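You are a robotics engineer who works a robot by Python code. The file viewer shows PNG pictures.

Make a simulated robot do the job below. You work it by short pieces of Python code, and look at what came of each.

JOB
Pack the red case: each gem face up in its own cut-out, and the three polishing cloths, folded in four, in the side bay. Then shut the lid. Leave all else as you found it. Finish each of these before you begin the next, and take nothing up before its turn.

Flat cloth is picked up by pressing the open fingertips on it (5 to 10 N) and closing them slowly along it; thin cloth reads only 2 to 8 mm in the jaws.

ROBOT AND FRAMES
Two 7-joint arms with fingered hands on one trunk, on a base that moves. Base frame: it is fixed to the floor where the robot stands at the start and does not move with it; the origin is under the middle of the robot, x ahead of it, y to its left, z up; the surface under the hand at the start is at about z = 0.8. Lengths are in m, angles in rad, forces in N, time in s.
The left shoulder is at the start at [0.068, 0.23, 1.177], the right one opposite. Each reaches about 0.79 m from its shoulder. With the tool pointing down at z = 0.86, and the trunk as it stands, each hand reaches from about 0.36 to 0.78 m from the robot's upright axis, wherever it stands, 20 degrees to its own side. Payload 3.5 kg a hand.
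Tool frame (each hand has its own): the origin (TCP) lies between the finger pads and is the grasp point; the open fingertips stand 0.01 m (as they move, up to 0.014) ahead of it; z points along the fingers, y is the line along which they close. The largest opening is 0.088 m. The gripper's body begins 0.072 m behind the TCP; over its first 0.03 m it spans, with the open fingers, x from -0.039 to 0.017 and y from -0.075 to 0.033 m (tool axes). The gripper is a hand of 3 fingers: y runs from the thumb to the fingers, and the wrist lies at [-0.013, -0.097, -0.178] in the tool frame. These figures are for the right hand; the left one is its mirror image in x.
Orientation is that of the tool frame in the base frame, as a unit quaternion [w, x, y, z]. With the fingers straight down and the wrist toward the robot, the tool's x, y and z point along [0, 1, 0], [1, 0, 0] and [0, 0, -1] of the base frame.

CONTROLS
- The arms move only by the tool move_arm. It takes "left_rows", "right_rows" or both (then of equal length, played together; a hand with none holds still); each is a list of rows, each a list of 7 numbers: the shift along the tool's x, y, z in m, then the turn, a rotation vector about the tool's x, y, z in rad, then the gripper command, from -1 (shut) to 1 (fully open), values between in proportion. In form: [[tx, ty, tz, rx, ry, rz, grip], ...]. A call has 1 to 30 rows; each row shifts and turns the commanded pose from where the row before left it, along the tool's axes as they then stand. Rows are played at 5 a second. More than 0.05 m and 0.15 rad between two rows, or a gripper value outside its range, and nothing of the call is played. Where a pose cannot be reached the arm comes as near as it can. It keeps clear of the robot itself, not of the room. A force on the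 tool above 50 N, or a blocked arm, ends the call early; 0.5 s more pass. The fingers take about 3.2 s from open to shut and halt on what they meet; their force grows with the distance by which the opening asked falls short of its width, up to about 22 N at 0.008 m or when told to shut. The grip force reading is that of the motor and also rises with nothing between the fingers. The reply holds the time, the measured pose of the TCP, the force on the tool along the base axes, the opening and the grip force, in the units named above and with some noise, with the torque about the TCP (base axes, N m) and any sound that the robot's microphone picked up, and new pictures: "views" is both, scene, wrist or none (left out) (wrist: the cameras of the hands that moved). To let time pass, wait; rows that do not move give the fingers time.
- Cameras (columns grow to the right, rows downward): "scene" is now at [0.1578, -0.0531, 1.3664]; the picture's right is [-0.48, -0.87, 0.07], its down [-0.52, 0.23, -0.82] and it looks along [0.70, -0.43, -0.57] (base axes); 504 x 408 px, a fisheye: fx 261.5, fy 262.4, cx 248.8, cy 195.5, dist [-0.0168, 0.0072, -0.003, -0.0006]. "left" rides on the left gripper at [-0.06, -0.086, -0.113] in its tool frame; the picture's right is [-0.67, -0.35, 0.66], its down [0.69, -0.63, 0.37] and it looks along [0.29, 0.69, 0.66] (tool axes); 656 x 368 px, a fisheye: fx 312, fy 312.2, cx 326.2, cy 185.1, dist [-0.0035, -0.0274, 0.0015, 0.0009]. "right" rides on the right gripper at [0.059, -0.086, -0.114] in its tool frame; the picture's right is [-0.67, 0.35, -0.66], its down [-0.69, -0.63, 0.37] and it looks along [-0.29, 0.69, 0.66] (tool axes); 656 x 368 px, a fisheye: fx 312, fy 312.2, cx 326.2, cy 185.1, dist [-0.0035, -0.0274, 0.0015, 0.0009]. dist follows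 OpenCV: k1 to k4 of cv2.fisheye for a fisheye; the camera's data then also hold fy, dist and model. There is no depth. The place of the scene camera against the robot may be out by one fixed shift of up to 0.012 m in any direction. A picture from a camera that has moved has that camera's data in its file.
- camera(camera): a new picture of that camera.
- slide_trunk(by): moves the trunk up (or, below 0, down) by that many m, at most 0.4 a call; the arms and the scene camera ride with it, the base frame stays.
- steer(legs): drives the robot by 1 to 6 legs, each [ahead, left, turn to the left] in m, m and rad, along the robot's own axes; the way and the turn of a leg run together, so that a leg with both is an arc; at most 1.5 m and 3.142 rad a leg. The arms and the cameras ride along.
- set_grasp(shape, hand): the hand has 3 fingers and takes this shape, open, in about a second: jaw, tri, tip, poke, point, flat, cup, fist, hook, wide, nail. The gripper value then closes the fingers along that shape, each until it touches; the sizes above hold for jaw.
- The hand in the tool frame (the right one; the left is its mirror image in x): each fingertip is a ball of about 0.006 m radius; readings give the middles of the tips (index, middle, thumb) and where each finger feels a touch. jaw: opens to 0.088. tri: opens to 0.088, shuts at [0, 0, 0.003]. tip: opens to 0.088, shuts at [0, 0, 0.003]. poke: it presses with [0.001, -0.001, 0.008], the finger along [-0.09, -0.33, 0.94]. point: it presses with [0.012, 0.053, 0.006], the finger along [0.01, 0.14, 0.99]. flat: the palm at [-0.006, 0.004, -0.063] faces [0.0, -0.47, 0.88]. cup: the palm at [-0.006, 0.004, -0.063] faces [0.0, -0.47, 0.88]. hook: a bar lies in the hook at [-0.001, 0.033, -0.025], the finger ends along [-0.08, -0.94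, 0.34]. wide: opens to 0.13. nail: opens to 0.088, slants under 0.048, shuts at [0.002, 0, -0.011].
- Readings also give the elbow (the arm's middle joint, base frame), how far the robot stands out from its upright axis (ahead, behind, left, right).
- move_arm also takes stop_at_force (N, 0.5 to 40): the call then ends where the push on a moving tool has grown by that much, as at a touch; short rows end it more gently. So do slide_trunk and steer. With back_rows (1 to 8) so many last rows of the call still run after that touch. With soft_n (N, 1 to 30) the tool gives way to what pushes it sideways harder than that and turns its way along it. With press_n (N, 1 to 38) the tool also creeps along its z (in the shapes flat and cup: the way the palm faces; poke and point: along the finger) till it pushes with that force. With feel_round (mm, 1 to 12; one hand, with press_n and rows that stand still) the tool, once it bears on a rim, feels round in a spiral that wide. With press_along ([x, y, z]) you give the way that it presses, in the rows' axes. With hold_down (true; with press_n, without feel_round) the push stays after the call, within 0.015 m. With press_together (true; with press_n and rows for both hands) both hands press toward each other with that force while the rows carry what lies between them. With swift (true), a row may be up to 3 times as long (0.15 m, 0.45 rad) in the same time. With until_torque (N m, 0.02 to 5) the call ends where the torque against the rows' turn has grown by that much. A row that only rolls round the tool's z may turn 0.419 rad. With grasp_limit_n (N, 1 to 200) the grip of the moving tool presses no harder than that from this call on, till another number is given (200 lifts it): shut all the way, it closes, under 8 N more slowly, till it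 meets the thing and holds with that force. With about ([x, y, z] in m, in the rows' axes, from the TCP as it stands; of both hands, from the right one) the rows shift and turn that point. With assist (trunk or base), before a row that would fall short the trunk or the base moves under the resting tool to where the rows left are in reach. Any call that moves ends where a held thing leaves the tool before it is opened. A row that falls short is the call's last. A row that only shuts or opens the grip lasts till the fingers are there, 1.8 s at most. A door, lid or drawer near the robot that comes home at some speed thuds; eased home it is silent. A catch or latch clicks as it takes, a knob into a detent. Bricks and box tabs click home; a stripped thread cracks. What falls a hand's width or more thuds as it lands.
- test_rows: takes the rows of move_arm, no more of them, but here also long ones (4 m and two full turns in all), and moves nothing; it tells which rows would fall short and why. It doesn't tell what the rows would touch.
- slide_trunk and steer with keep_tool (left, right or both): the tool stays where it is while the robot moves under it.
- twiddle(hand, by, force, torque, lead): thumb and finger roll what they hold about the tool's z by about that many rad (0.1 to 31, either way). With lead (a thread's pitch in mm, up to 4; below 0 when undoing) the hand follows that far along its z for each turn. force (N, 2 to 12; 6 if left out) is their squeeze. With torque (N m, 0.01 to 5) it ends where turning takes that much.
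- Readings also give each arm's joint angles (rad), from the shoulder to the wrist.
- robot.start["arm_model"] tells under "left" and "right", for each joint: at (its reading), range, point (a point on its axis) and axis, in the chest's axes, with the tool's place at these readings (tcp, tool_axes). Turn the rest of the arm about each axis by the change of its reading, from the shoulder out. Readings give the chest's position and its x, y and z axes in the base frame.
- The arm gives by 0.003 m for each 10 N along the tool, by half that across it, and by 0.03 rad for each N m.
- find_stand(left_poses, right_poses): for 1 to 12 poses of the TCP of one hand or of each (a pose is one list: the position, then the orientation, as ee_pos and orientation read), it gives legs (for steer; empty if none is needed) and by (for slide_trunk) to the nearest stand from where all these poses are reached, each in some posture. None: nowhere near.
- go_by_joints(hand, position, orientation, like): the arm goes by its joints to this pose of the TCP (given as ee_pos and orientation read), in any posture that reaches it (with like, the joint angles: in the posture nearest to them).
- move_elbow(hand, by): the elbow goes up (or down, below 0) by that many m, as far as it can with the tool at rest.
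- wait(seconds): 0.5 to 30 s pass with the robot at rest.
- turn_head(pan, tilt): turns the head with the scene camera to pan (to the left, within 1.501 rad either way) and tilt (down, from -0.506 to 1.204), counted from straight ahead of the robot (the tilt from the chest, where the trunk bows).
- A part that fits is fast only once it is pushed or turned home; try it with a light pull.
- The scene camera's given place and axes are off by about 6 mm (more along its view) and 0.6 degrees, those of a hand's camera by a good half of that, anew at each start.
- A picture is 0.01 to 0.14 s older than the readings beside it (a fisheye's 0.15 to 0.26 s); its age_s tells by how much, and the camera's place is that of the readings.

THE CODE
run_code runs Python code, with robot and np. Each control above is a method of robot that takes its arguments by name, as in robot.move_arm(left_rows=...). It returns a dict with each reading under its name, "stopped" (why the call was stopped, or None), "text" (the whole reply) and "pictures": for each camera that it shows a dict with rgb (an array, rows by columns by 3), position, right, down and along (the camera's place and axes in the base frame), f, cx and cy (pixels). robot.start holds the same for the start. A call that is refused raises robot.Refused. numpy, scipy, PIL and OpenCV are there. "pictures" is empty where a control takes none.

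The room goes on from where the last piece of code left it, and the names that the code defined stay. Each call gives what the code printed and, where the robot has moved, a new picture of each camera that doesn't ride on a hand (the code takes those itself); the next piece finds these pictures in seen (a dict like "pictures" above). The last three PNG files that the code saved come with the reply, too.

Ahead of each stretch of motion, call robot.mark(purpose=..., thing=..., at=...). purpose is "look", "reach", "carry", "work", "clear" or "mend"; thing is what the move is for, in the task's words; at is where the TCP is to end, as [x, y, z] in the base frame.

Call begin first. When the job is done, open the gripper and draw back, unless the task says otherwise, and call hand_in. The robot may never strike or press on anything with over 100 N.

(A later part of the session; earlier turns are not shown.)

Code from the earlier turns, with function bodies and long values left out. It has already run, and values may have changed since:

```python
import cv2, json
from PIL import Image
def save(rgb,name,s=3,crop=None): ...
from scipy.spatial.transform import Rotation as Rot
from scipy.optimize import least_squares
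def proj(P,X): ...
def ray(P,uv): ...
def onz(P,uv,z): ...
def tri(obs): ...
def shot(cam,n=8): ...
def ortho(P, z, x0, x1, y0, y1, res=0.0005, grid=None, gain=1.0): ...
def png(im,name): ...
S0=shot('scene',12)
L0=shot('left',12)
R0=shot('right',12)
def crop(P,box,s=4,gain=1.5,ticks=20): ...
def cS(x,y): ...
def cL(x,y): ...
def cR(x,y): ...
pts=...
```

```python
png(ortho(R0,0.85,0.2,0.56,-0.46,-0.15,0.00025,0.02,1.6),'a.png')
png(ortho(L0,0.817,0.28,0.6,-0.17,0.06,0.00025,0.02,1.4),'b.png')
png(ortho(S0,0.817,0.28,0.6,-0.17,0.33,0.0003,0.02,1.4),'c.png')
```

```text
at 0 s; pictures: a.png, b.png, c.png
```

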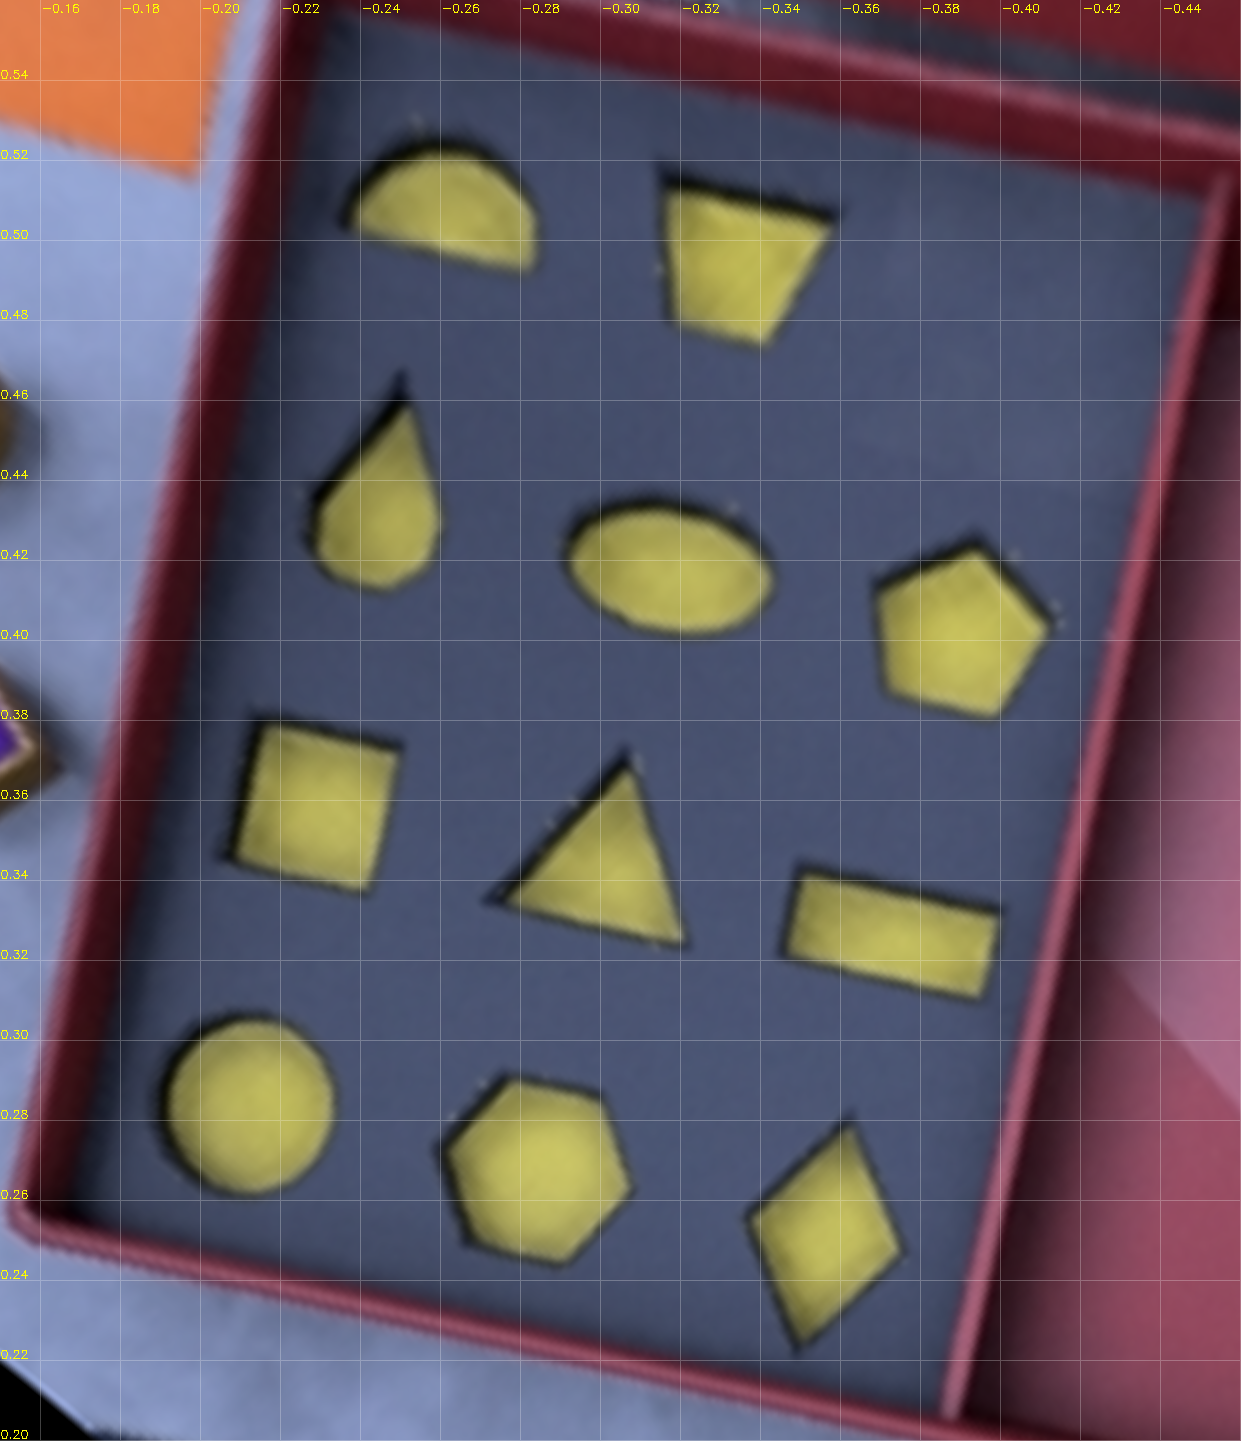

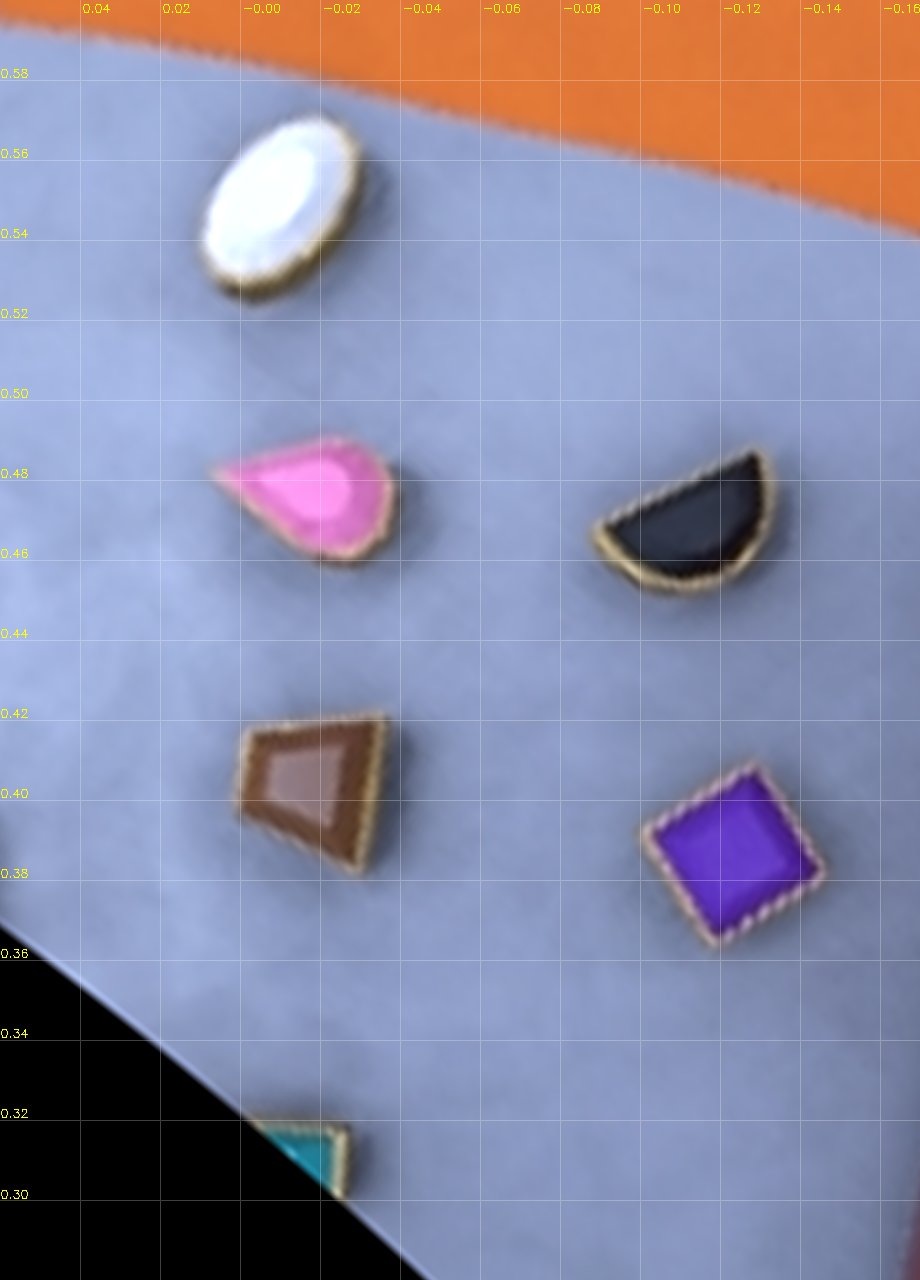

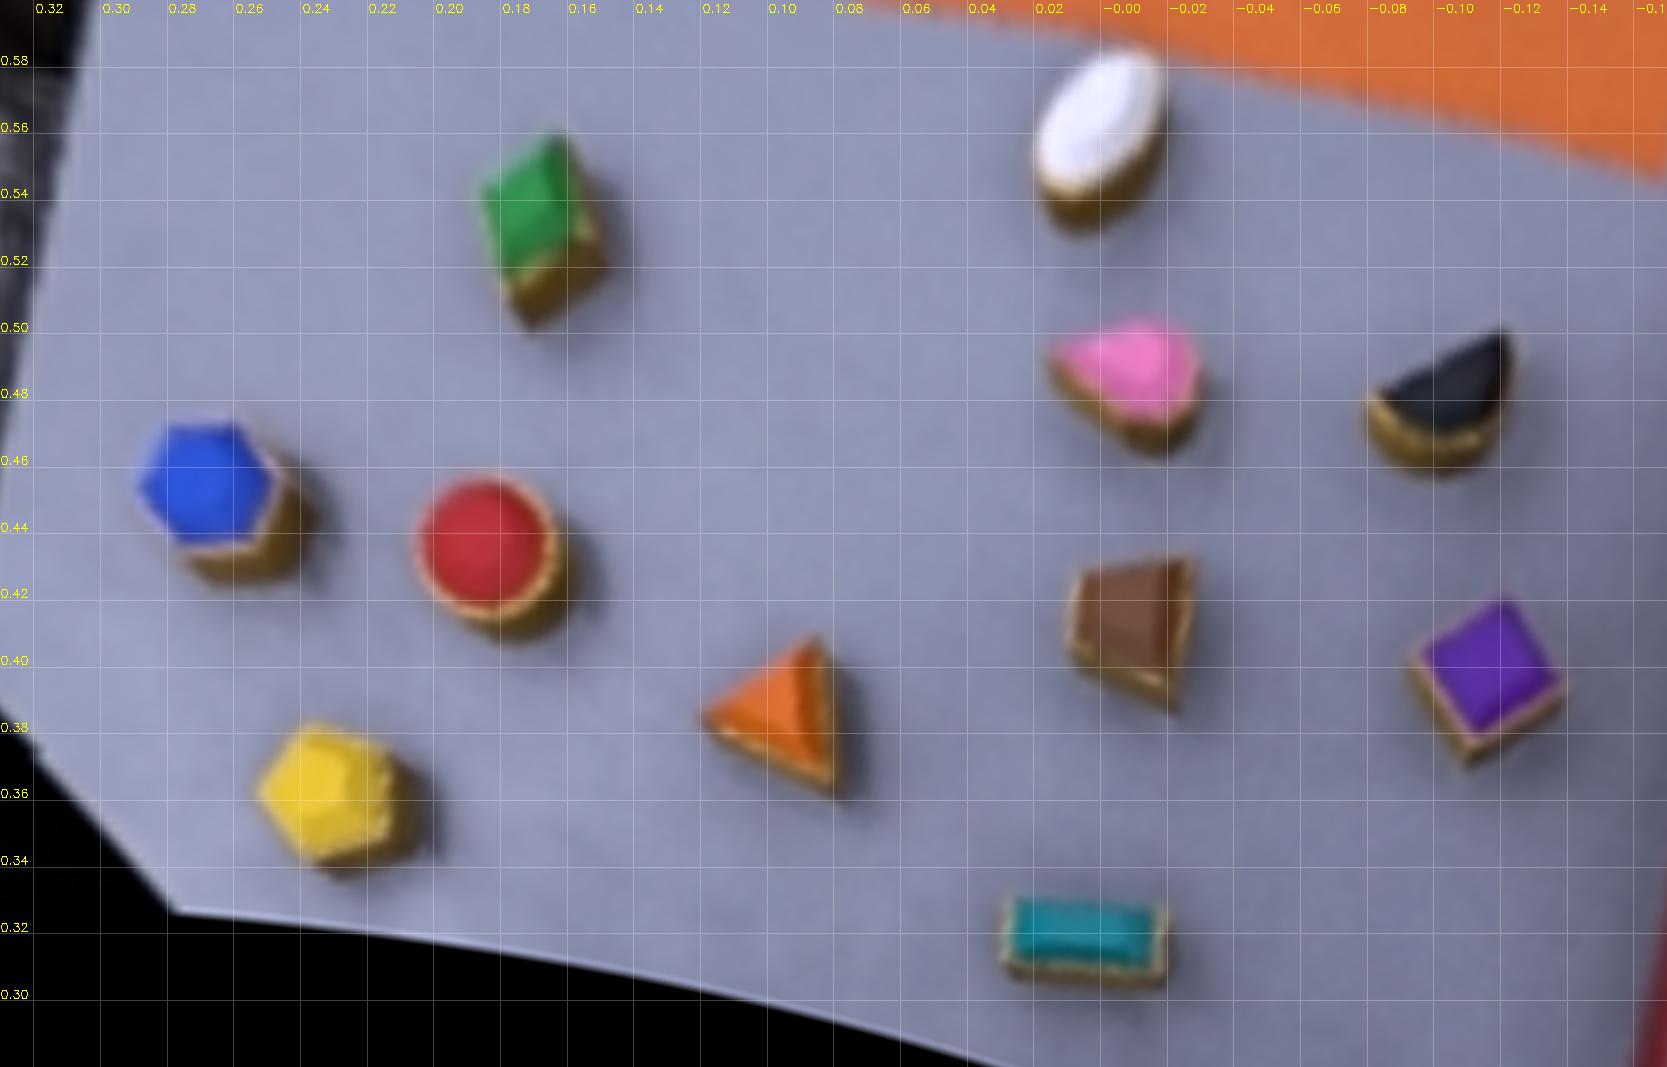

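```python
AM=robot.start['arm_model']
def q2R(q): return Rot.from_quat([q[1],q[2],q[3],q[0]]).as_matrix()
def R2q(R):
    q=Rot.from_matrix(R).as_quat();return [q[3],q[0],q[1],q[2]]
def Rz(a):c,s=np.cos(a),np.sin(a);return np.array([[c,-s,0],[s,c,0],[0,0,1.]])
RD=np.array([[0,1,0],[1,0,0],[0,0,-1.]])
D=np.deg2rad
def Rdown(yaw,pitch=0,roll=0): # degrees; pitch about tool x, roll about tool y
    return Rz(D(yaw))@RD@Rot.from_rotvec([D(pitch),0,0]).as_matrix()@Rot.from_rotvec([0,D(roll),0]).as_matrix()
def rod(a,t):
    K=np.array([[0,-a[2],a[1]],[a[2],0,-a[0]],[-a[1],a[0],0]]);return np.eye(3)+np.sin(t)*K+(1-np.cos(t))*K@K
AMn={h:dict(at=np.array(m['at']),rng=np.array(m['range']),pt=np.array(m['point']),ax=np.array(m['axis'])/np.linalg.norm(m['axis'],axis=1)[:,None],tcp=np.array(m['tcp']),R=np.array(m['tool_axes']).T) for h,m in AM.items()}
def fk(h,q):
    m=AMn[h];R=np.eye(3);t=np.zeros(3);pts=[];axs=[]
    for i in range(7):
        p=R@m['pt'][i]+t;a=R@m['ax'][i];pts.append(p);axs.append(a)
        Ri=rod(a,q[i]-m['at'][i]);R=Ri@R;t=Ri@(t-p)+p
    return R@m['tcp']+t,R@m['R'],np.array(pts),np.array(axs)
def ik(h,p,R,q0,it=60,mg=0.05):
    m=AMn[h];q=np.array(q0,float);lo=m['rng'][:,0]+mg;hi=m['rng'][:,1]-mg
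    for k in range(it):
        pp,RR,pts,axs=fk(h,q)
        e=np.r_[p-pp,0.3*Rot.from_matrix(R@RR.T).as_rotvec()]
        if np.linalg.norm(e)<3e-4:break
        J=np.vstack([np.cross(axs,pp-pts).T,0.3*axs.T])
        act=np.ones(7)
        for _ in range(2):
            Ja=J*act;dq=Ja.T@np.linalg.solve(Ja@Ja.T+4e-4*np.eye(6),e)
            bad=((q<=lo)&(dq<0))|((q>=hi)&(dq>0))
            if not bad.any():break
            act[bad]=0
        dq*=min(1,0.4/np.abs(dq).max());q=np.clip(q+dq,lo,hi)
    return q,np.linalg.norm(e)
st=robot.start
CH0=np.array(st['chest position']);CA0=np.array(st['chest axes']).T
def chest_for(x,y,hd,dz=0): 
    return Rz(D(hd))@(CH0-np.array([-0.0016,-0.0034,0]))+np.array([x,y,dz]),Rz(D(hd))@CA0
def yawrange(h,p,stand,y0):
    c,A=chest_for(*stand)
    q0=AMn[h]['at']
    pc=A.T@(np.array(p)-c)
    q,e=ik(h,pc,A.T@Rdown(y0),q0,150)
    if e>2e-3:return None
    out=[]
    for sgn in(-1,1):
        qq=q.copy();y=y0
        while abs(y-y0)<200:
            q2,e=ik(h,pc,A.T@Rdown(y+sgn*10),qq)
            if e>2e-3:break
            y+=sgn*10;qq=q2
        out.append(y)
    return out
gem0=dict(half=(.469,-.111),trap=(.403,-.018),drop=(.476,-.018),oval=(.549,-.009),square=(.386,-.123),rect=(.309,-.002),tri=(.376,.087),diam=(.525,.162),circ=(.428,.176),hex=(.444,.258),pent=(.352,.222))
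cut0=dict(half=(.508,-.260),trap=(.495,-.335),drop=(.433,-.244),oval=(.419,-.317),square=(.359,-.228),rect=(.327,-.373),tri=(.344,-.300),diam=(.251,-.356),circ=(.284,-.212),hex=(.267,-.283),pent=(.403,-.388))
for stand in [(0,0,0,0),(-0.1,-0.1,-12.5,0),(-0.08,-0.15,-12.5,0),(-0.05,-0.2,-12.5,0)]:
    print(stand)
    for k in gem0:
        print('  ',k,yawrange('left',[*gem0[k],0.815],stand,-40),yawrange('left',[*cut0[k],0.86],stand,-50))
```

```text
(0, 0, 0, 0)
   half [-140, 60] [-70, -20]
   trap [-240, 20] None
   drop [-180, 70] [-110, 0]
   oval [-120, 80] [-80, -50]
   square [-190, 40] [-150, 20]
   rect [-240, 0] None
   tri [-240, 20] [-120, -30]
   diam [-240, 60] None
   circ [-240, 40] [-180, 10]
   hex [-240, 50] [-140, -30]
   pent [-240, 90] None
(-0.1, -0.1, -12.5, 0)
   half [-150, 80] [-90, 30]
   trap [-240, 40] [-70, 0]
   drop [-180, 70] [-140, 70]
   oval [-100, 90] [-120, 40]
   square [-240, 30] [-250, 60]
   rect [-240, 20] [-130, 20]
   tri [-240, 40] [-160, 50]
   diam [-110, 110] [-170, 30]
   circ [-240, 70] [-250, 50]
   hex [-240, -20] [-250, 50]
   pent [-240, 60] [-100, 0]
(-0.08, -0.15, -12.5, 0)
   half [-240, 60] [-120, 60]
   trap [-240, 40] [-100, 30]
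   drop [-240, 50] [-170, 70]
   oval [-120, 100] [-150, 60]
   square [-240, 30] [-250, 60]
   rect [-240, -20] [-170, 50]
   tri [-240, 50] [-250, 60]
   diam [-120, -20] [-210, 30]
   circ [-240, 70] [-250, -10]
   hex [-240, -10] [-250, 50]
   pent [-240, 70] [-130, 40]
(-0.05, -0.2, -12.5, 0)
code6:33: RuntimeWarning: divide by zero encountered in scalar divide
  dq*=min(1,0.4/np.abs(dq).max());q=np.clip(q+dq,lo,hi)
   half [-240, 40] [-150, 70]
   trap [-240, 40] [-130, 70]
   drop [-240, 50] [-250, 60]
   oval [-150, 90] [-250, 60]
   square [-240, 20] [-250, 0]
   rect None [-250, 50]
   tri [-240, 60] [-250, 60]
   diam [-140, -20] [-250, -10]
   circ [-240, 80] [-250, -10]
   hex [-240, -10] [-250, -20]
   pent [-240, 0] [-160, 60]
at 0 s; pictures: none, as the robot has not moved
```

```python
GY=dict(half=(-153.7,-12.5),trap=(-99.4,-12.5),drop=(-12.6,-102.5),oval=(53,-12.5),square=(-58,-102.5),rect=(-3,-12.5),tri=(-32,-12.5),diam=(-72.5,-70),circ=(-57.5,-57.5),hex=(-60,-72.5),pent=(-54,-12.5))
import warnings;warnings.simplefilter('ignore')
def reach(h,p,yaw,stand,mg=0.15):
    c,A=chest_for(*stand);q=AMn[h]['at'];pc=A.T@(np.array(p)-c)
    for y in np.linspace(-50,yaw,4):
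        q,e=ik(h,pc,A.T@Rdown(y),q,40,mg)
    return e,q
import time
for stand in [(-0.08,-0.15,-12.5,0),(-0.12,-0.12,-12.5,0),(-0.13,-0.15,-12.5,0),(-0.12,-0.15,-5,0),(-0.12,-0.18,0,0),(-0.14,-0.12,-12.5,-0.06),(-0.12,-0.2,0,-0.05),(-0.1,-0.2,0,0)]:
    bad=[]
    for k in gem0:
        for nm,p,y in(('g',[*gem0[k],.815],GY[k][0]),('gh',[*gem0[k],.90],GY[k][0]),('c',[*cut0[k],.86],GY[k][1]),('ch',[*cut0[k],.92],GY[k][1])):
            e,q=reach('left',p,y,stand)
            if e>1e-3:bad.append((k,nm,round(e,3)))
    print(stand,bad)
```

```text
(-0.08, -0.15, -12.5, 0) [('rect', 'g', np.float64(0.031)), ('rect', 'gh', np.float64(0.066))]
(-0.12, -0.12, -12.5, 0) [('half', 'g', np.float64(0.017)), ('rect', 'gh', np.float64(0.025))]
(-0.13, -0.15, -12.5, 0) [('half', 'g', np.float64(0.019)), ('rect', 'gh', np.float64(0.025))]
(-0.12, -0.15, -5, 0) [('half', 'g', np.float64(0.134)), ('half', 'gh', np.float64(0.023)), ('rect', 'gh', np.float64(0.005))]
(-0.12, -0.18, 0, 0) [('half', 'g', np.float64(0.045)), ('half', 'gh', np.float64(0.122)), ('rect', 'gh', np.float64(0.001)), ('diam', 'g', np.float64(0.023)), ('diam', 'gh', np.float64(0.003))]
(-0.14, -0.12, -12.5, -0.06) [('half', 'g', np.float64(0.024)), ('half', 'gh', np.float64(0.011)), ('rect', 'g', np.float64(0.002)), ('rect', 'gh', np.float64(0.022))]
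(-0.12, -0.2, 0, -0.05) [('half', 'g', np.float64(0.129)), ('half', 'gh', np.float64(0.024)), ('rect', 'gh', np.float64(0.005)), ('diam', 'g', np.float64(0.014)), ('diam', 'gh', np.float64(0.005))]
(-0.1, -0.2, 0, 0) [('half', 'g', np.float64(0.084)), ('half', 'gh', np.float64(0.012)), ('rect', 'gh', np.float64(0.012)), ('diam', 'g', np.float64(0.008))]
at 0 s; pictures: none, as the robot has not moved
```

```python
def pose(p,yaw):return [float(v) for v in p]+[float(v) for v in R2q(Rdown(yaw))]
ps=[pose([*gem0[k],.815],GY[k][0]) for k in('half','rect','oval','hex','diam','pent','tri')]+[pose([*cut0[k],.86],GY[k][1]) for k in('trap','pent','diam','rect','circ')]
r=robot.find_stand(left_poses=ps);print(r['text'])
for stand in [(-0.10,-0.15,-12.5,0),(-0.11,-0.15,-12.5,0),(-0.11,-0.13,-12.5,0),(-0.11,-0.15,-12.5,0.04)]:
    bad=[]
    for k in gem0:
        for nm,p,y in(('g',[*gem0[k],.815],GY[k][0]),('gh',[*gem0[k],.87],GY[k][0]),('c',[*cut0[k],.86],GY[k][1]),('ch',[*cut0[k],.92],GY[k][1])):
            e,q=reach('left',p,y,stand,0.08)
            if e>1e-3:bad.append((k,nm,round(e,3),np.round(q,2)))
    print(stand,bad)
```

```text
legs: [[0.0, 0.0, -1.571]]
by: 0.1
(-0.1, -0.15, -12.5, 0) [('rect', 'gh', np.float64(0.021), array([ 0.14, -0.06, -0.  ,  2.43,  0.64, -2.27,  0.91]))]
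(-0.11, -0.15, -12.5, 0) [('rect', 'gh', np.float64(0.013), array([ 0.15, -0.01, -0.  ,  2.43,  0.69, -2.29,  0.96]))]
(-0.11, -0.13, -12.5, 0) [('half', 'g', np.float64(0.004), array([ 1.43,  0.28, -1.32,  0.2 ,  2.78, -2.13, -1.58])), ('rect', 'gh', np.float64(0.008), array([ 0.15, -0.17, -0.02,  2.43,  0.51, -2.24,  0.82]))]
(-0.11, -0.15, -12.5, 0.04) [('half', 'g', np.float64(0.011), array([ 1.36,  0.33, -1.37,  0.27,  2.74, -2.02, -1.67]))]
at 0 s; pictures: scene
```

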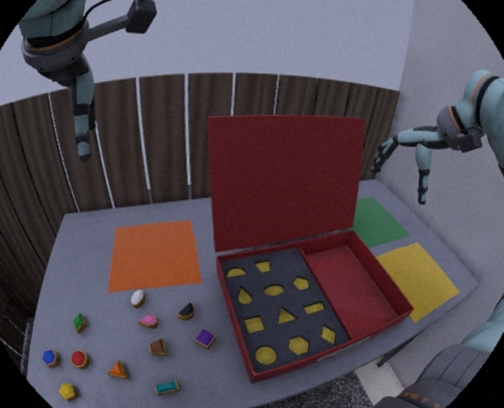

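```python
robot.mark(purpose='reach',thing='gems',at=[0.343,-0.266,1.259])
r=robot.steer(legs=[[-0.092,-0.156,-0.219]]);print(r['text'])
robot.mark(purpose='look',thing='gems and case',at=[0.343,-0.266,1.259])
r=robot.turn_head(pan=0.25,tilt=0.68);print(r['text'])
ST=r
S1=shot('scene',12);L1=shot('left',12);R1=shot('right',12)
png(crop(S1,(0,0,504,408),3),'a.png');png(crop(L1,(0,0,656,368),2),'b.png');png(crop(R1,(0,0,656,368),2),'c.png')
```

```text
time_s: 2.1
left_ee_pos: [0.3431, -0.2637, 1.2588]
left_orientation: [-0.001, 0.781, 0.625, 0.0]
left_force: [-1.2, 0.5, -1.0]
left_ft_torque: [0.05, -0.12, 0.0]
left_grip_width: 0.0876
left_gripper_force: 0.1
left_shape: jaw
left_fingertips: [[-0.0054, 0.05, 0.0022], [0.0094, 0.0503, 0.0031], [0.0001, -0.0494, 0.0015]]
left_joint angles: [2.468, 0.756, -1.522, 1.55, 2.299, -1.778, 1.866]
left_elbow: [0.218, 0.053, 1.394]
right_ee_pos: [0.0953, -0.6331, 1.1889]
right_orientation: [0.001, 0.782, 0.624, 0.001]
right_force: [-1.1, -0.1, -1.0]
right_ft_torque: [-0.13, -0.14, -0.12]
right_grip_width: 0.0876
right_gripper_force: 0.0
right_shape: jaw
right_fingertips: [[0.0051, 0.0492, 0.0016], [-0.0096, 0.0495, 0.0028], [0.0004, -0.0496, 0.0008]]
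right_joint angles: [-0.6, 1.538, 1.506, 2.11, 2.433, -1.993, 1.1]
right_elbow: [-0.222, -0.672, 1.185]
trunk travel left (down, up): [-0.226, 0.228]
robot x, y, heading: [-0.1125, -0.1452, -0.22]
stands out: [0.53, 0.25, 0.33, 0.61]
chest position: [-0.0969, -0.1491, 1.152]
chest axes: [[0.9659, -0.2183, -0.1395], [0.2204, 0.9754, 0.0001], [0.1361, -0.0309, 0.9902]]
head pan, tilt: [-0.508, 0.482]
time_s: 3.6
left_ee_pos: [0.3426, -0.2642, 1.259]
left_orientation: [-0.001, 0.781, 0.625, 0.0]
left_force: [0.0, 0.7, -2.0]
left_ft_torque: [-0.05, -0.09, -0.04]
left_grip_width: 0.0876
left_gripper_force: 0.1
left_shape: jaw
left_fingertips: [[-0.0054, 0.05, 0.0022], [0.0094, 0.0503, 0.0031], [0.0001, -0.0494, 0.0015]]
left_joint angles: [2.468, 0.756, -1.522, 1.55, 2.299, -1.777, 1.866]
left_elbow: [0.218, 0.053, 1.394]
right_ee_pos: [0.0949, -0.6336, 1.1887]
right_orientation: [0.001, 0.782, 0.624, 0.001]
right_force: [-0.8, 0.1, -1.2]
right_ft_torque: [-0.11, -0.08, -0.09]
right_grip_width: 0.0876
right_gripper_force: 0.1
right_shape: jaw
right_fingertips: [[0.0051, 0.0492, 0.0016], [-0.0096, 0.0495, 0.0028], [0.0004, -0.0496, 0.0008]]
right_joint angles: [-0.602, 1.538, 1.506, 2.11, 2.433, -1.993, 1.1]
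right_elbow: [-0.222, -0.672, 1.185]
trunk travel left (down, up): [-0.226, 0.228]
robot x, y, heading: [-0.1124, -0.1451, -0.22]
stands out: [0.53, 0.25, 0.33, 0.61]
chest position: [-0.0973, -0.1496, 1.1521]
chest axes: [[0.9659, -0.2181, -0.1392], [0.2204, 0.9754, 0.0008], [0.1356, -0.0314, 0.9903]]
head pan, tilt: [0.25, 0.679]
at 4 s; pictures: scene, a.png, b.png, c.png
```

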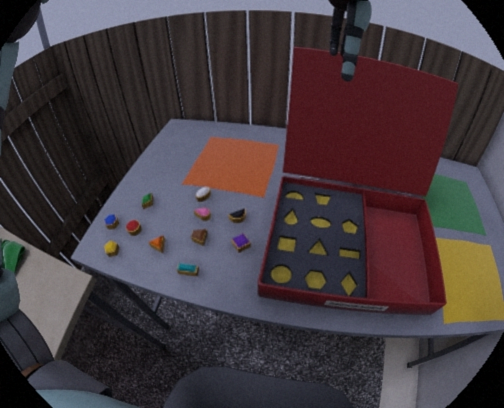

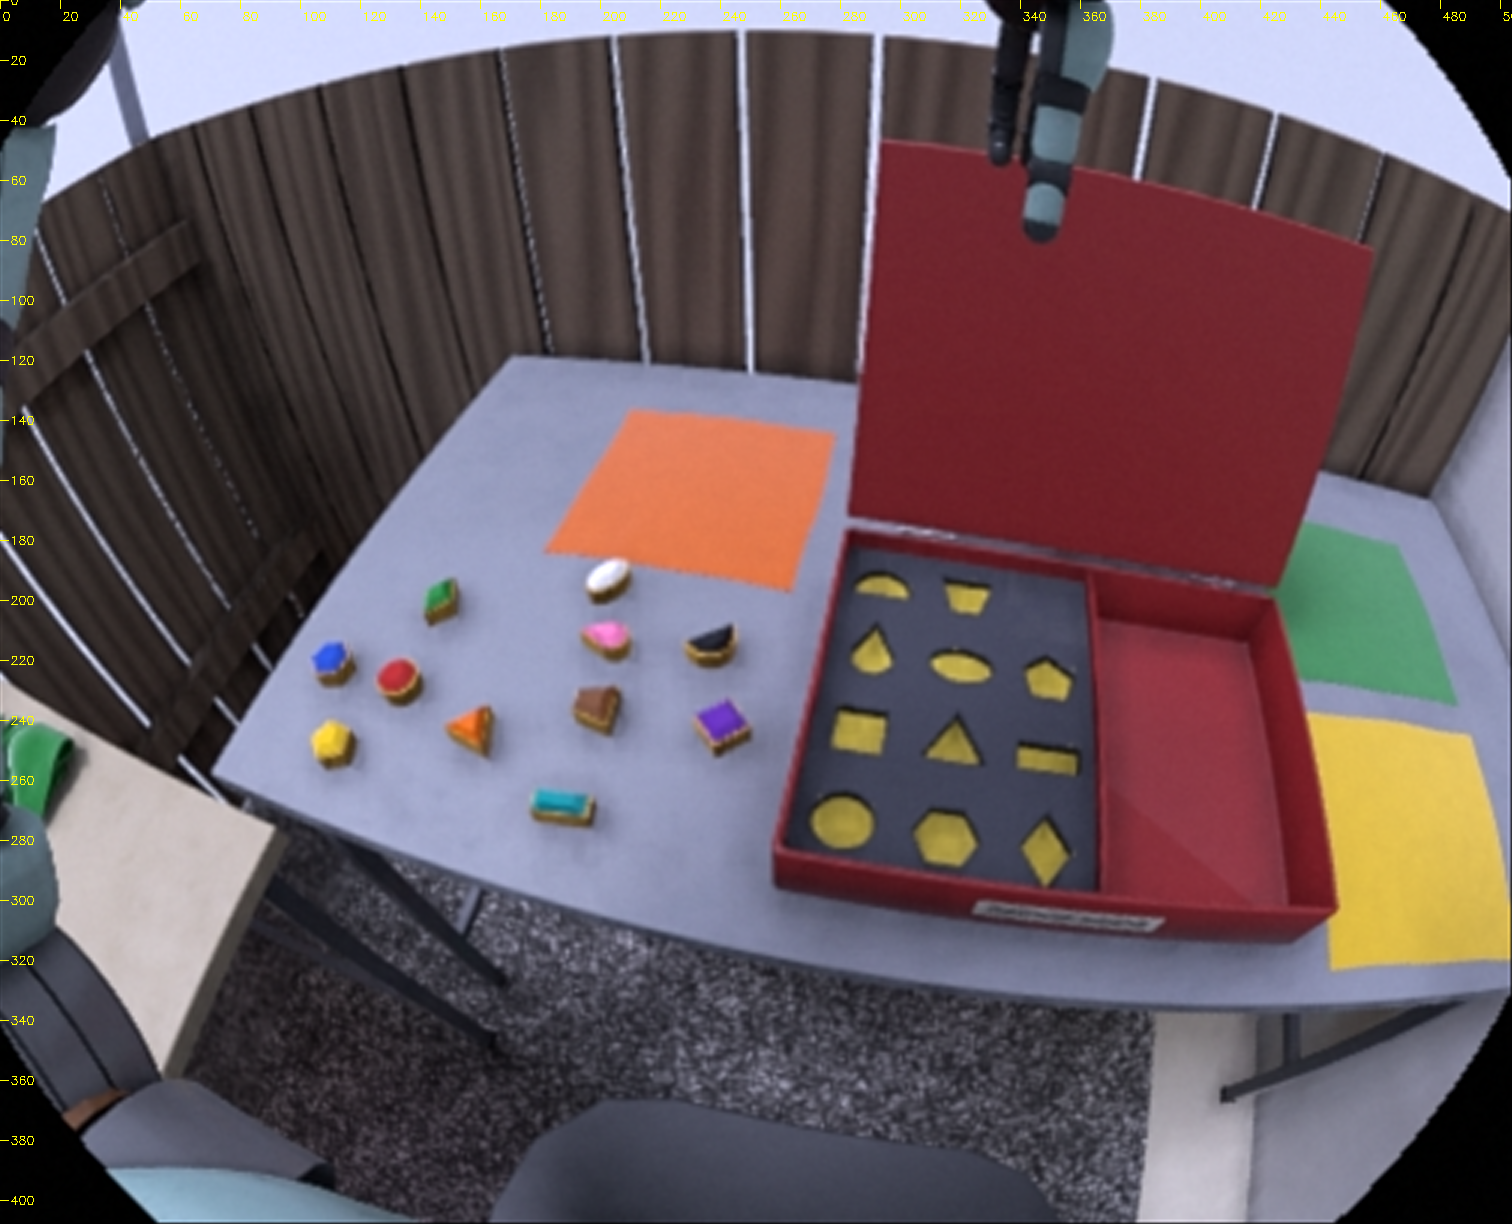

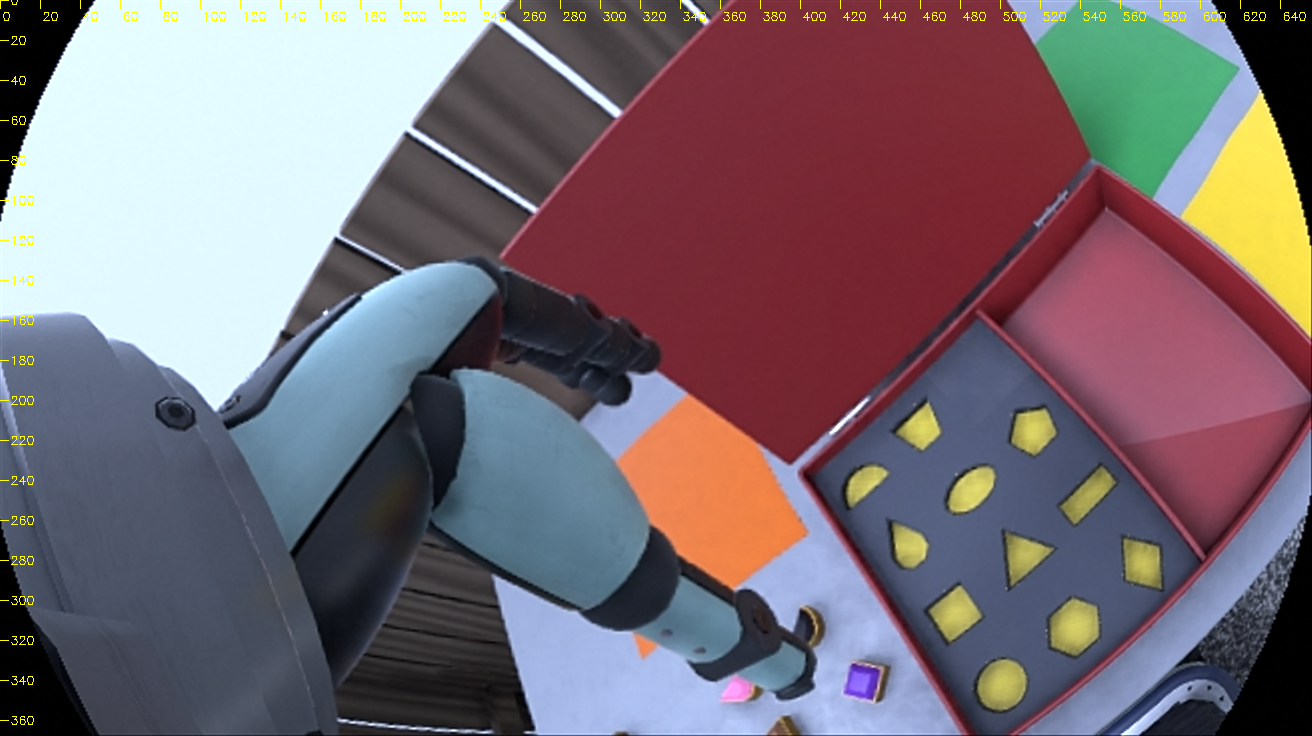

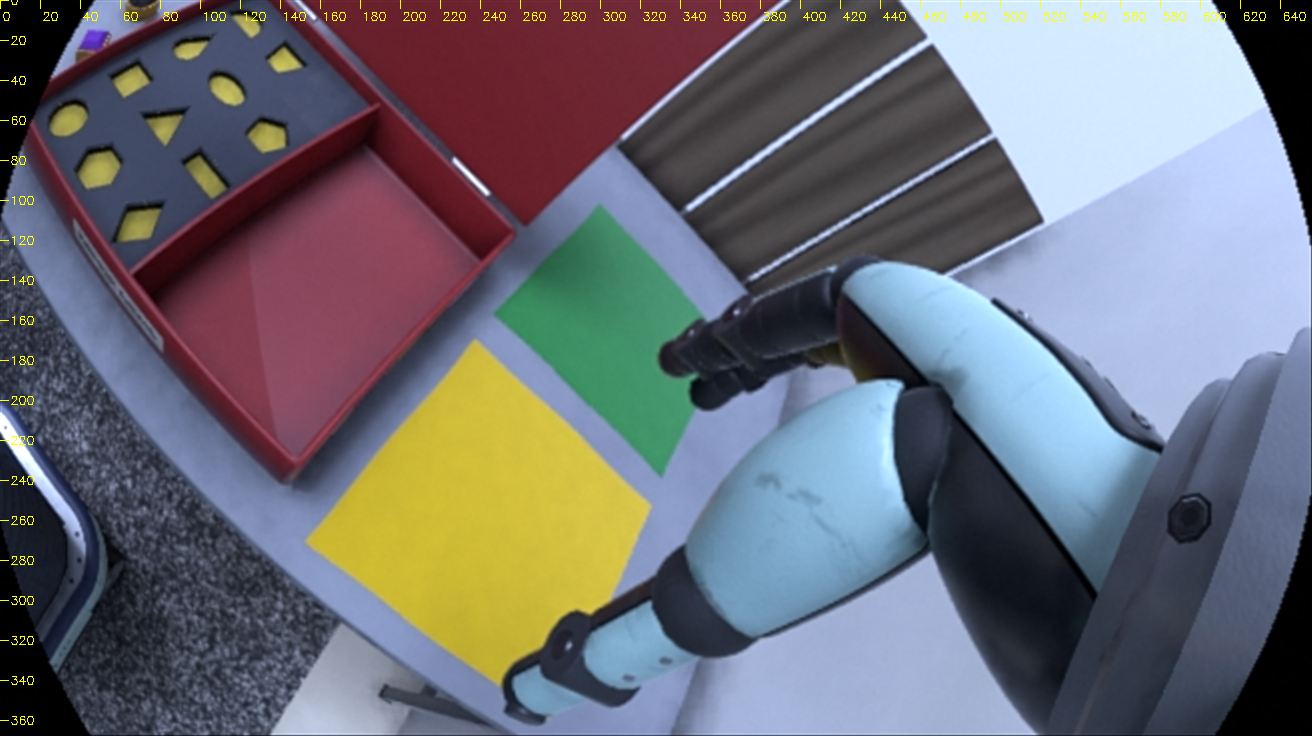

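```python
def ngon(n,r,a0=0):a=a0+np.arange(n)*2*np.pi/n;return np.stack([r*np.cos(a),r*np.sin(a)],1)
def shape(k,s):
    s=np.asarray(s,float)*1e-3
    if k=='half':
        a=np.linspace(-np.pi/2,np.pi/2,13);return np.stack([s[1]*np.cos(a)-s[1]*0.42,s[0]*np.sin(a)],1)
    if k=='trap':return np.array([[s[0],-s[1]],[s[0],s[1]],[-s[0],s[2]],[-s[0],-s[2]]])
    if k=='drop':
        a=np.linspace(s[2]*1e3,2*np.pi-s[2]*1e3,9);return np.vstack([[s[1],0],np.stack([s[0]*np.cos(a),s[0]*np.sin(a)],1)])
    if k=='oval':return ngon(24,1)*s[:2]
    if k=='square':return ngon(4,s[0]*2**.5,np.pi/4)
    if k=='rect':return ngon(4,2**.5,np.pi/4)*s[:2]
    if k=='tri':return ngon(3,s[0])
    if k=='diam':return ngon(4,1)*s[:2]
    if k=='circ':return ngon(24,s[0])
    if k=='hex':return ngon(6,s[0],np.pi/6)
    if k=='pent':return ngon(5,s[0])
def planes(V):
    e=np.roll(V,-1,0)-V;n=np.stack([e[:,1],-e[:,0]],1);n/=np.linalg.norm(n,axis=1)[:,None];return n,(n*V).sum(1)
def offs(V,c):
    n,d=planes(V);m=np.roll(n,1,0);return V+c*(n+m)/(1+(n*m).sum(1))[:,None]
def place(V,x,y,a):return V@Rz(a)[:2,:2].T+[x,y]
def sdist(V,p):n,d=planes(V);return (p@n.T-d).max(-1)
def Z(p,z):return np.concatenate([p,np.full(p.shape[:-1]+(1,),z)],-1)
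SH=dict(half=[23,23],trap=[17,20,10],drop=[14.5,30,1.05],oval=[14.5,24],square=[16.5],rect=[9.5,24],tri=[25],diam=[25,16.5],circ=[20.5],hex=[22],pent=[21])
def corr(P,c):
    Q=dict(P);M=np.stack([P['right'],P['down'],P['along']],1)
    Q['position']=P['position']+M@c[:3];M=M@Rot.from_rotvec(c[3:6]).as_matrix();Q['right'],Q['down'],Q['along']=M.T;return Q
def wcorr(P,c):
    Q=dict(P);W=Rot.from_rotvec(c[3:6]).as_matrix();Q['position']=P['position']+c[:3]
    for k in('right','down','along'):Q[k]=W@P[k]
    return Q
from scipy.ndimage import map_coordinates,label,center_of_mass,gaussian_filter1d
def yellowblobs(P):
    im=P['rgbf'];m=(im[...,0]>im[...,2]*1.35)&(im[...,1]>im[...,0]*0.8)&(im[...,1]>50)
    return label(m)
def cut_contour(P,Pc,k,cen,V):
    # subpixel border of the yellow floor nearest the predicted place
    lab,n=P.setdefault('_lab',None) or yellowblobs(P);P['_lab']=(lab,n)
    uv=proj(Pc,[*cen,0.848]);H,W=lab.shape
    if not(3<uv[0]<W-3 and 3<uv[1]<H-3):return None
    w=lab[int(uv[1])-2:int(uv[1])+3,int(uv[0])-2:int(uv[0])+3];w=w[w>0]
    if len(w)==0:return None
    m=lab==np.bincount(w).argmax();cy,cx=center_of_mass(m)
    cs=cv2.findContours(m.astype(np.uint8),cv2.RETR_EXTERNAL,cv2.CHAIN_APPROX_NONE)[0][0][:,0].astype(float)
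    if len(cs)<12 or len(cs)>600:return None
    cs2=gaussian_filter1d(cs,1.5,axis=0,mode='wrap');t=np.roll(cs2,-1,0)-np.roll(cs2,1,0);nn=np.stack([t[:,1],-t[:,0]],1);nn/=np.linalg.norm(nn,axis=1)[:,None]+1e-9
    if ((cs2-[cx,cy])*nn).sum()<0:nn=-nn
    F=P['rgbf'][...,:2].mean(-1);ts=np.arange(-3,3.01,.25);out=[]
    for p,nv in zip(cs2,nn):
        q=p+ts[:,None]*nv
        if q.min()<1 or q[:,0].max()>W-2 or q[:,1].max()>H-2 or np.hypot(q[-1,0]-P['cx'],q[-1,1]-P['cy'])>P['f']*1.02:continue
        f=map_coordinates(F,[q[:,1],q[:,0]],order=1);g=-np.gradient(gaussian_filter1d(f,1.5));i=g.argmax()
        if i<3 or i>len(ts)-4:continue
        gg=np.maximum(g-0.5*g[i],0);gg[np.abs(ts-ts[i])>1.5]=0
        out.append(p+nv*(gg*ts).sum()/gg.sum())
    return np.array(out) if len(out)>8 else None
VIEWS=[dict(P=S0,cam='scene',stand=0),dict(P=L0,cam='left',stand=0),dict(P=R0,cam='right',stand=0),dict(P=S1,cam='scene',stand=1),dict(P=L1,cam='left',stand=1),dict(P=R1,cam='right',stand=1)]
KS=list(SH)
for v in VIEWS:
    v['cut']={}
    for k in KS:
        c=cut_contour(v['P'],v['P'],k,cut0[k],None)
        if c is not None:v['cut'][k]=c
    print(v['cam'],{k:len(c) for k,c in v['cut'].items()})
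    v['d']=np.zeros(6)
M=dict(left=np.zeros(6),right=np.zeros(6),scene=np.zeros(6),zf=np.array([0.851]),dep=np.array([0.006]),hd=np.array([D(-12.5)]),clr=np.array([0.002]))
for k in KS:M['c_'+k]=np.array(cut0[k]);M['s_'+k]=np.array(SH[k],float)
def camof(v,M=M,i=None):
    return wcorr(corr(v['P'],M[v['cam']]),M.get('v%d'%v['id'],np.zeros(6)))
for i,v in enumerate(VIEWS):v['id']=i;M['v%d'%i]=np.zeros(6)
def cutpoly(k,M=M):return place(offs(shape(k,M['s_'+k]),M['clr'][0]),*M['c_'+k],M['hd'][0])
def res_view(v,M,polys):
    Pc=camof(v,M);R=[]
    for k,c in v['cut'].items():
        d=ray(Pc,c);o=Pc['position'];t1=(M['zf'][0]-o[2])/d[:,2];t2=(M['zf'][0]-M['dep'][0]-o[2])/d[:,2]
        s=np.maximum(sdist(polys[k],o[:2]+d[:,:2]*t1[:,None]),sdist(polys[k],o[:2]+d[:,:2]*t2[:,None]))
        R.append((s/t1*Pc['f']-M.get('b'+v['cam'],[0])[0])/0.3*min(1,(12/len(c))**.5))
    return R
def solve(M,names,resf,**kw):
    sz=[len(M[n]) for n in names];ix=np.r_[0,np.cumsum(sz)]
    def un(x):
        N=dict(M)
        for n,a,b in zip(names,ix[:-1],ix[1:]):N[n]=x[a:b]
        return N
    s=least_squares(lambda x:resf(un(x)),np.concatenate([M[n] for n in names]),loss='soft_l1',f_scale=1.5,x_scale='jac',**kw)
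    N=un(s.x)
    for n in names:M[n]=N[n].copy()
    C=np.linalg.pinv(s.jac.T@s.jac);sd=np.sqrt(np.diag(C))
    return s,{n:sd[a:b] for n,a,b in zip(names,ix[:-1],ix[1:])}
def priors(M):
    R=[M['left']/np.r_[[.002]*3,[.004]*3],M['right']/np.r_[[.002]*3,[.004]*3],M['scene']/np.r_[[.005]*3,[.007]*3]]
    for v in VIEWS:
        s=np.r_[[.002]*3,[.002]*3] if v['cam']=='scene' else (np.r_[[.0006]*3,[.0015]*3] if v['stand']==1 else np.r_[.002,.002,.0006,.0015,.0015,.003])
        R.append(M['v%d'%v['id']]/s)
    return R
def resall(M):
    polys={k:cutpoly(k,M) for k in KS};R=priors(M)
    for v in VIEWS:R+=res_view(v,M,polys)
    return np.concatenate(R)
t=time.time()
names=['left','right','scene','zf','dep','hd']+['c_'+k for k in KS]+['s_'+k for k in KS]+['v%d'%v['id'] for v in VIEWS]
s,sd=solve(M,names,resall,max_nfev=25)
print(time.time()-t,s.cost,len(s.fun))
np.set_printoptions(precision=4,suppress=True,linewidth=160)
for n in names:print(n,M[n],sd[n])
```

```text
scene {'half': 39, 'trap': 37, 'drop': 37, 'oval': 41, 'square': 52, 'rect': 43, 'tri': 43, 'diam': 44, 'circ': 55, 'hex': 53, 'pent': 38}
left {'half': 54, 'trap': 50, 'drop': 56, 'oval': 45, 'square': 55}
right {'half': 52, 'trap': 57, 'drop': 57, 'oval': 67, 'square': 68, 'rect': 74, 'tri': 73, 'diam': 81, 'circ': 72, 'hex': 81, 'pent': 69}
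scene {'half': 35, 'trap': 36, 'drop': 33, 'oval': 42, 'square': 50, 'rect': 46, 'tri': 39, 'diam': 42, 'circ': 52, 'hex': 54, 'pent': 38}
left {'half': 50, 'trap': 51, 'drop': 54, 'oval': 62, 'square': 61, 'rect': 63, 'tri': 66, 'diam': 69, 'circ': 68, 'hex': 73, 'pent': 62}
right {'half': 28, 'trap': 33, 'drop': 32, 'oval': 40, 'square': 39, 'rect': 44, 'tri': 40, 'diam': 54, 'circ': 23, 'hex': 52, 'pent': 44}
42.34353756904602 109.50175457358276 3122
left [-0.002   0.0002 -0.0016  0.0006 -0.0007  0.0001] [0.0019 0.0016 0.0019 0.0028 0.0025 0.0025]
right [-0.001  -0.0004  0.0041 -0.003  -0.0047 -0.0004] [0.0017 0.0017 0.0022 0.0023 0.0024 0.0022]
scene [ 0.0028  0.005  -0.0031 -0.0026  0.0142  0.0013] [0.0025 0.0024 0.0024 0.0024 0.0031 0.0025]
zf [0.8491] [0.0032]
dep [0.0064] [0.0002]
hd [-0.2218] [0.0037]
c_half [ 0.5074 -0.2612] [0.003 0.002]
c_trap [ 0.4923 -0.3334] [0.003 0.002]
c_drop [ 0.4282 -0.2436] [0.0027 0.002 ]
c_oval [ 0.4174 -0.3167] [0.0027 0.0019]
c_square [ 0.3587 -0.2281] [0.0024 0.0019]
c_rect [ 0.3265 -0.3718] [0.0023 0.0018]
c_tri [ 0.3426 -0.2999] [0.0024 0.0018]
c_diam [ 0.2517 -0.3552] [0.0021 0.0017]
c_circ [ 0.2838 -0.2114] [0.0022 0.0019]
c_hex [ 0.2677 -0.2834] [0.0021 0.0018]
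c_pent [ 0.4013 -0.3885] [0.0026 0.0019]
s_half [22.1932 23.0172] [0.2249 0.288 ]
s_trap [15.5823 19.2289  9.9831] [0.1614 0.2812 0.2338]
s_drop [13.9913 29.1468  0.9223] [0.1472 0.5484 0.0665]
s_oval [13.4744 23.073 ] [0.1443 0.2094]
s_square [16.0034] [0.1211]
s_rect [ 8.7432 22.5703] [0.1097 0.1929]
s_tri [23.36] [0.216]
s_diam [24.4364 16.4529] [0.2982 0.1945]
s_circ [19.4941] [0.1403]
s_hex [21.3896] [0.1514]
s_pent [20.3529] [0.1636]
v0 [ 0.0003 -0.001  -0.0001 -0.0002  0.0005  0.0005] [0.0016 0.0017 0.0015 0.0018 0.0017 0.0016]
v1 [-0.0003 -0.0002  0.     -0.0002  0.     -0.0008] [0.0013 0.0014 0.0006 0.0014 0.0014 0.0019]
v2 [ 0.0001  0.0007 -0.0003 -0.0005  0.0005 -0.0004] [0.0012 0.0013 0.0006 0.0014 0.0013 0.0016]
v3 [-0.0017  0.0002  0.0001 -0.0001 -0.0001 -0.0012] [0.0017 0.0016 0.0015 0.0018 0.0017 0.0016]
v4 [-0.      0.0001  0.0001  0.0002 -0.0002  0.0002] [0.0006 0.0006 0.0006 0.0014 0.0014 0.0014]
v5 [ 0.0001 -0.0001  0.0001  0.0008  0.      0.0001] [0.0006 0.0006 0.0005 0.0014 0.0013 0.0013]
at 4 s; pictures: none, as the robot has not moved
```

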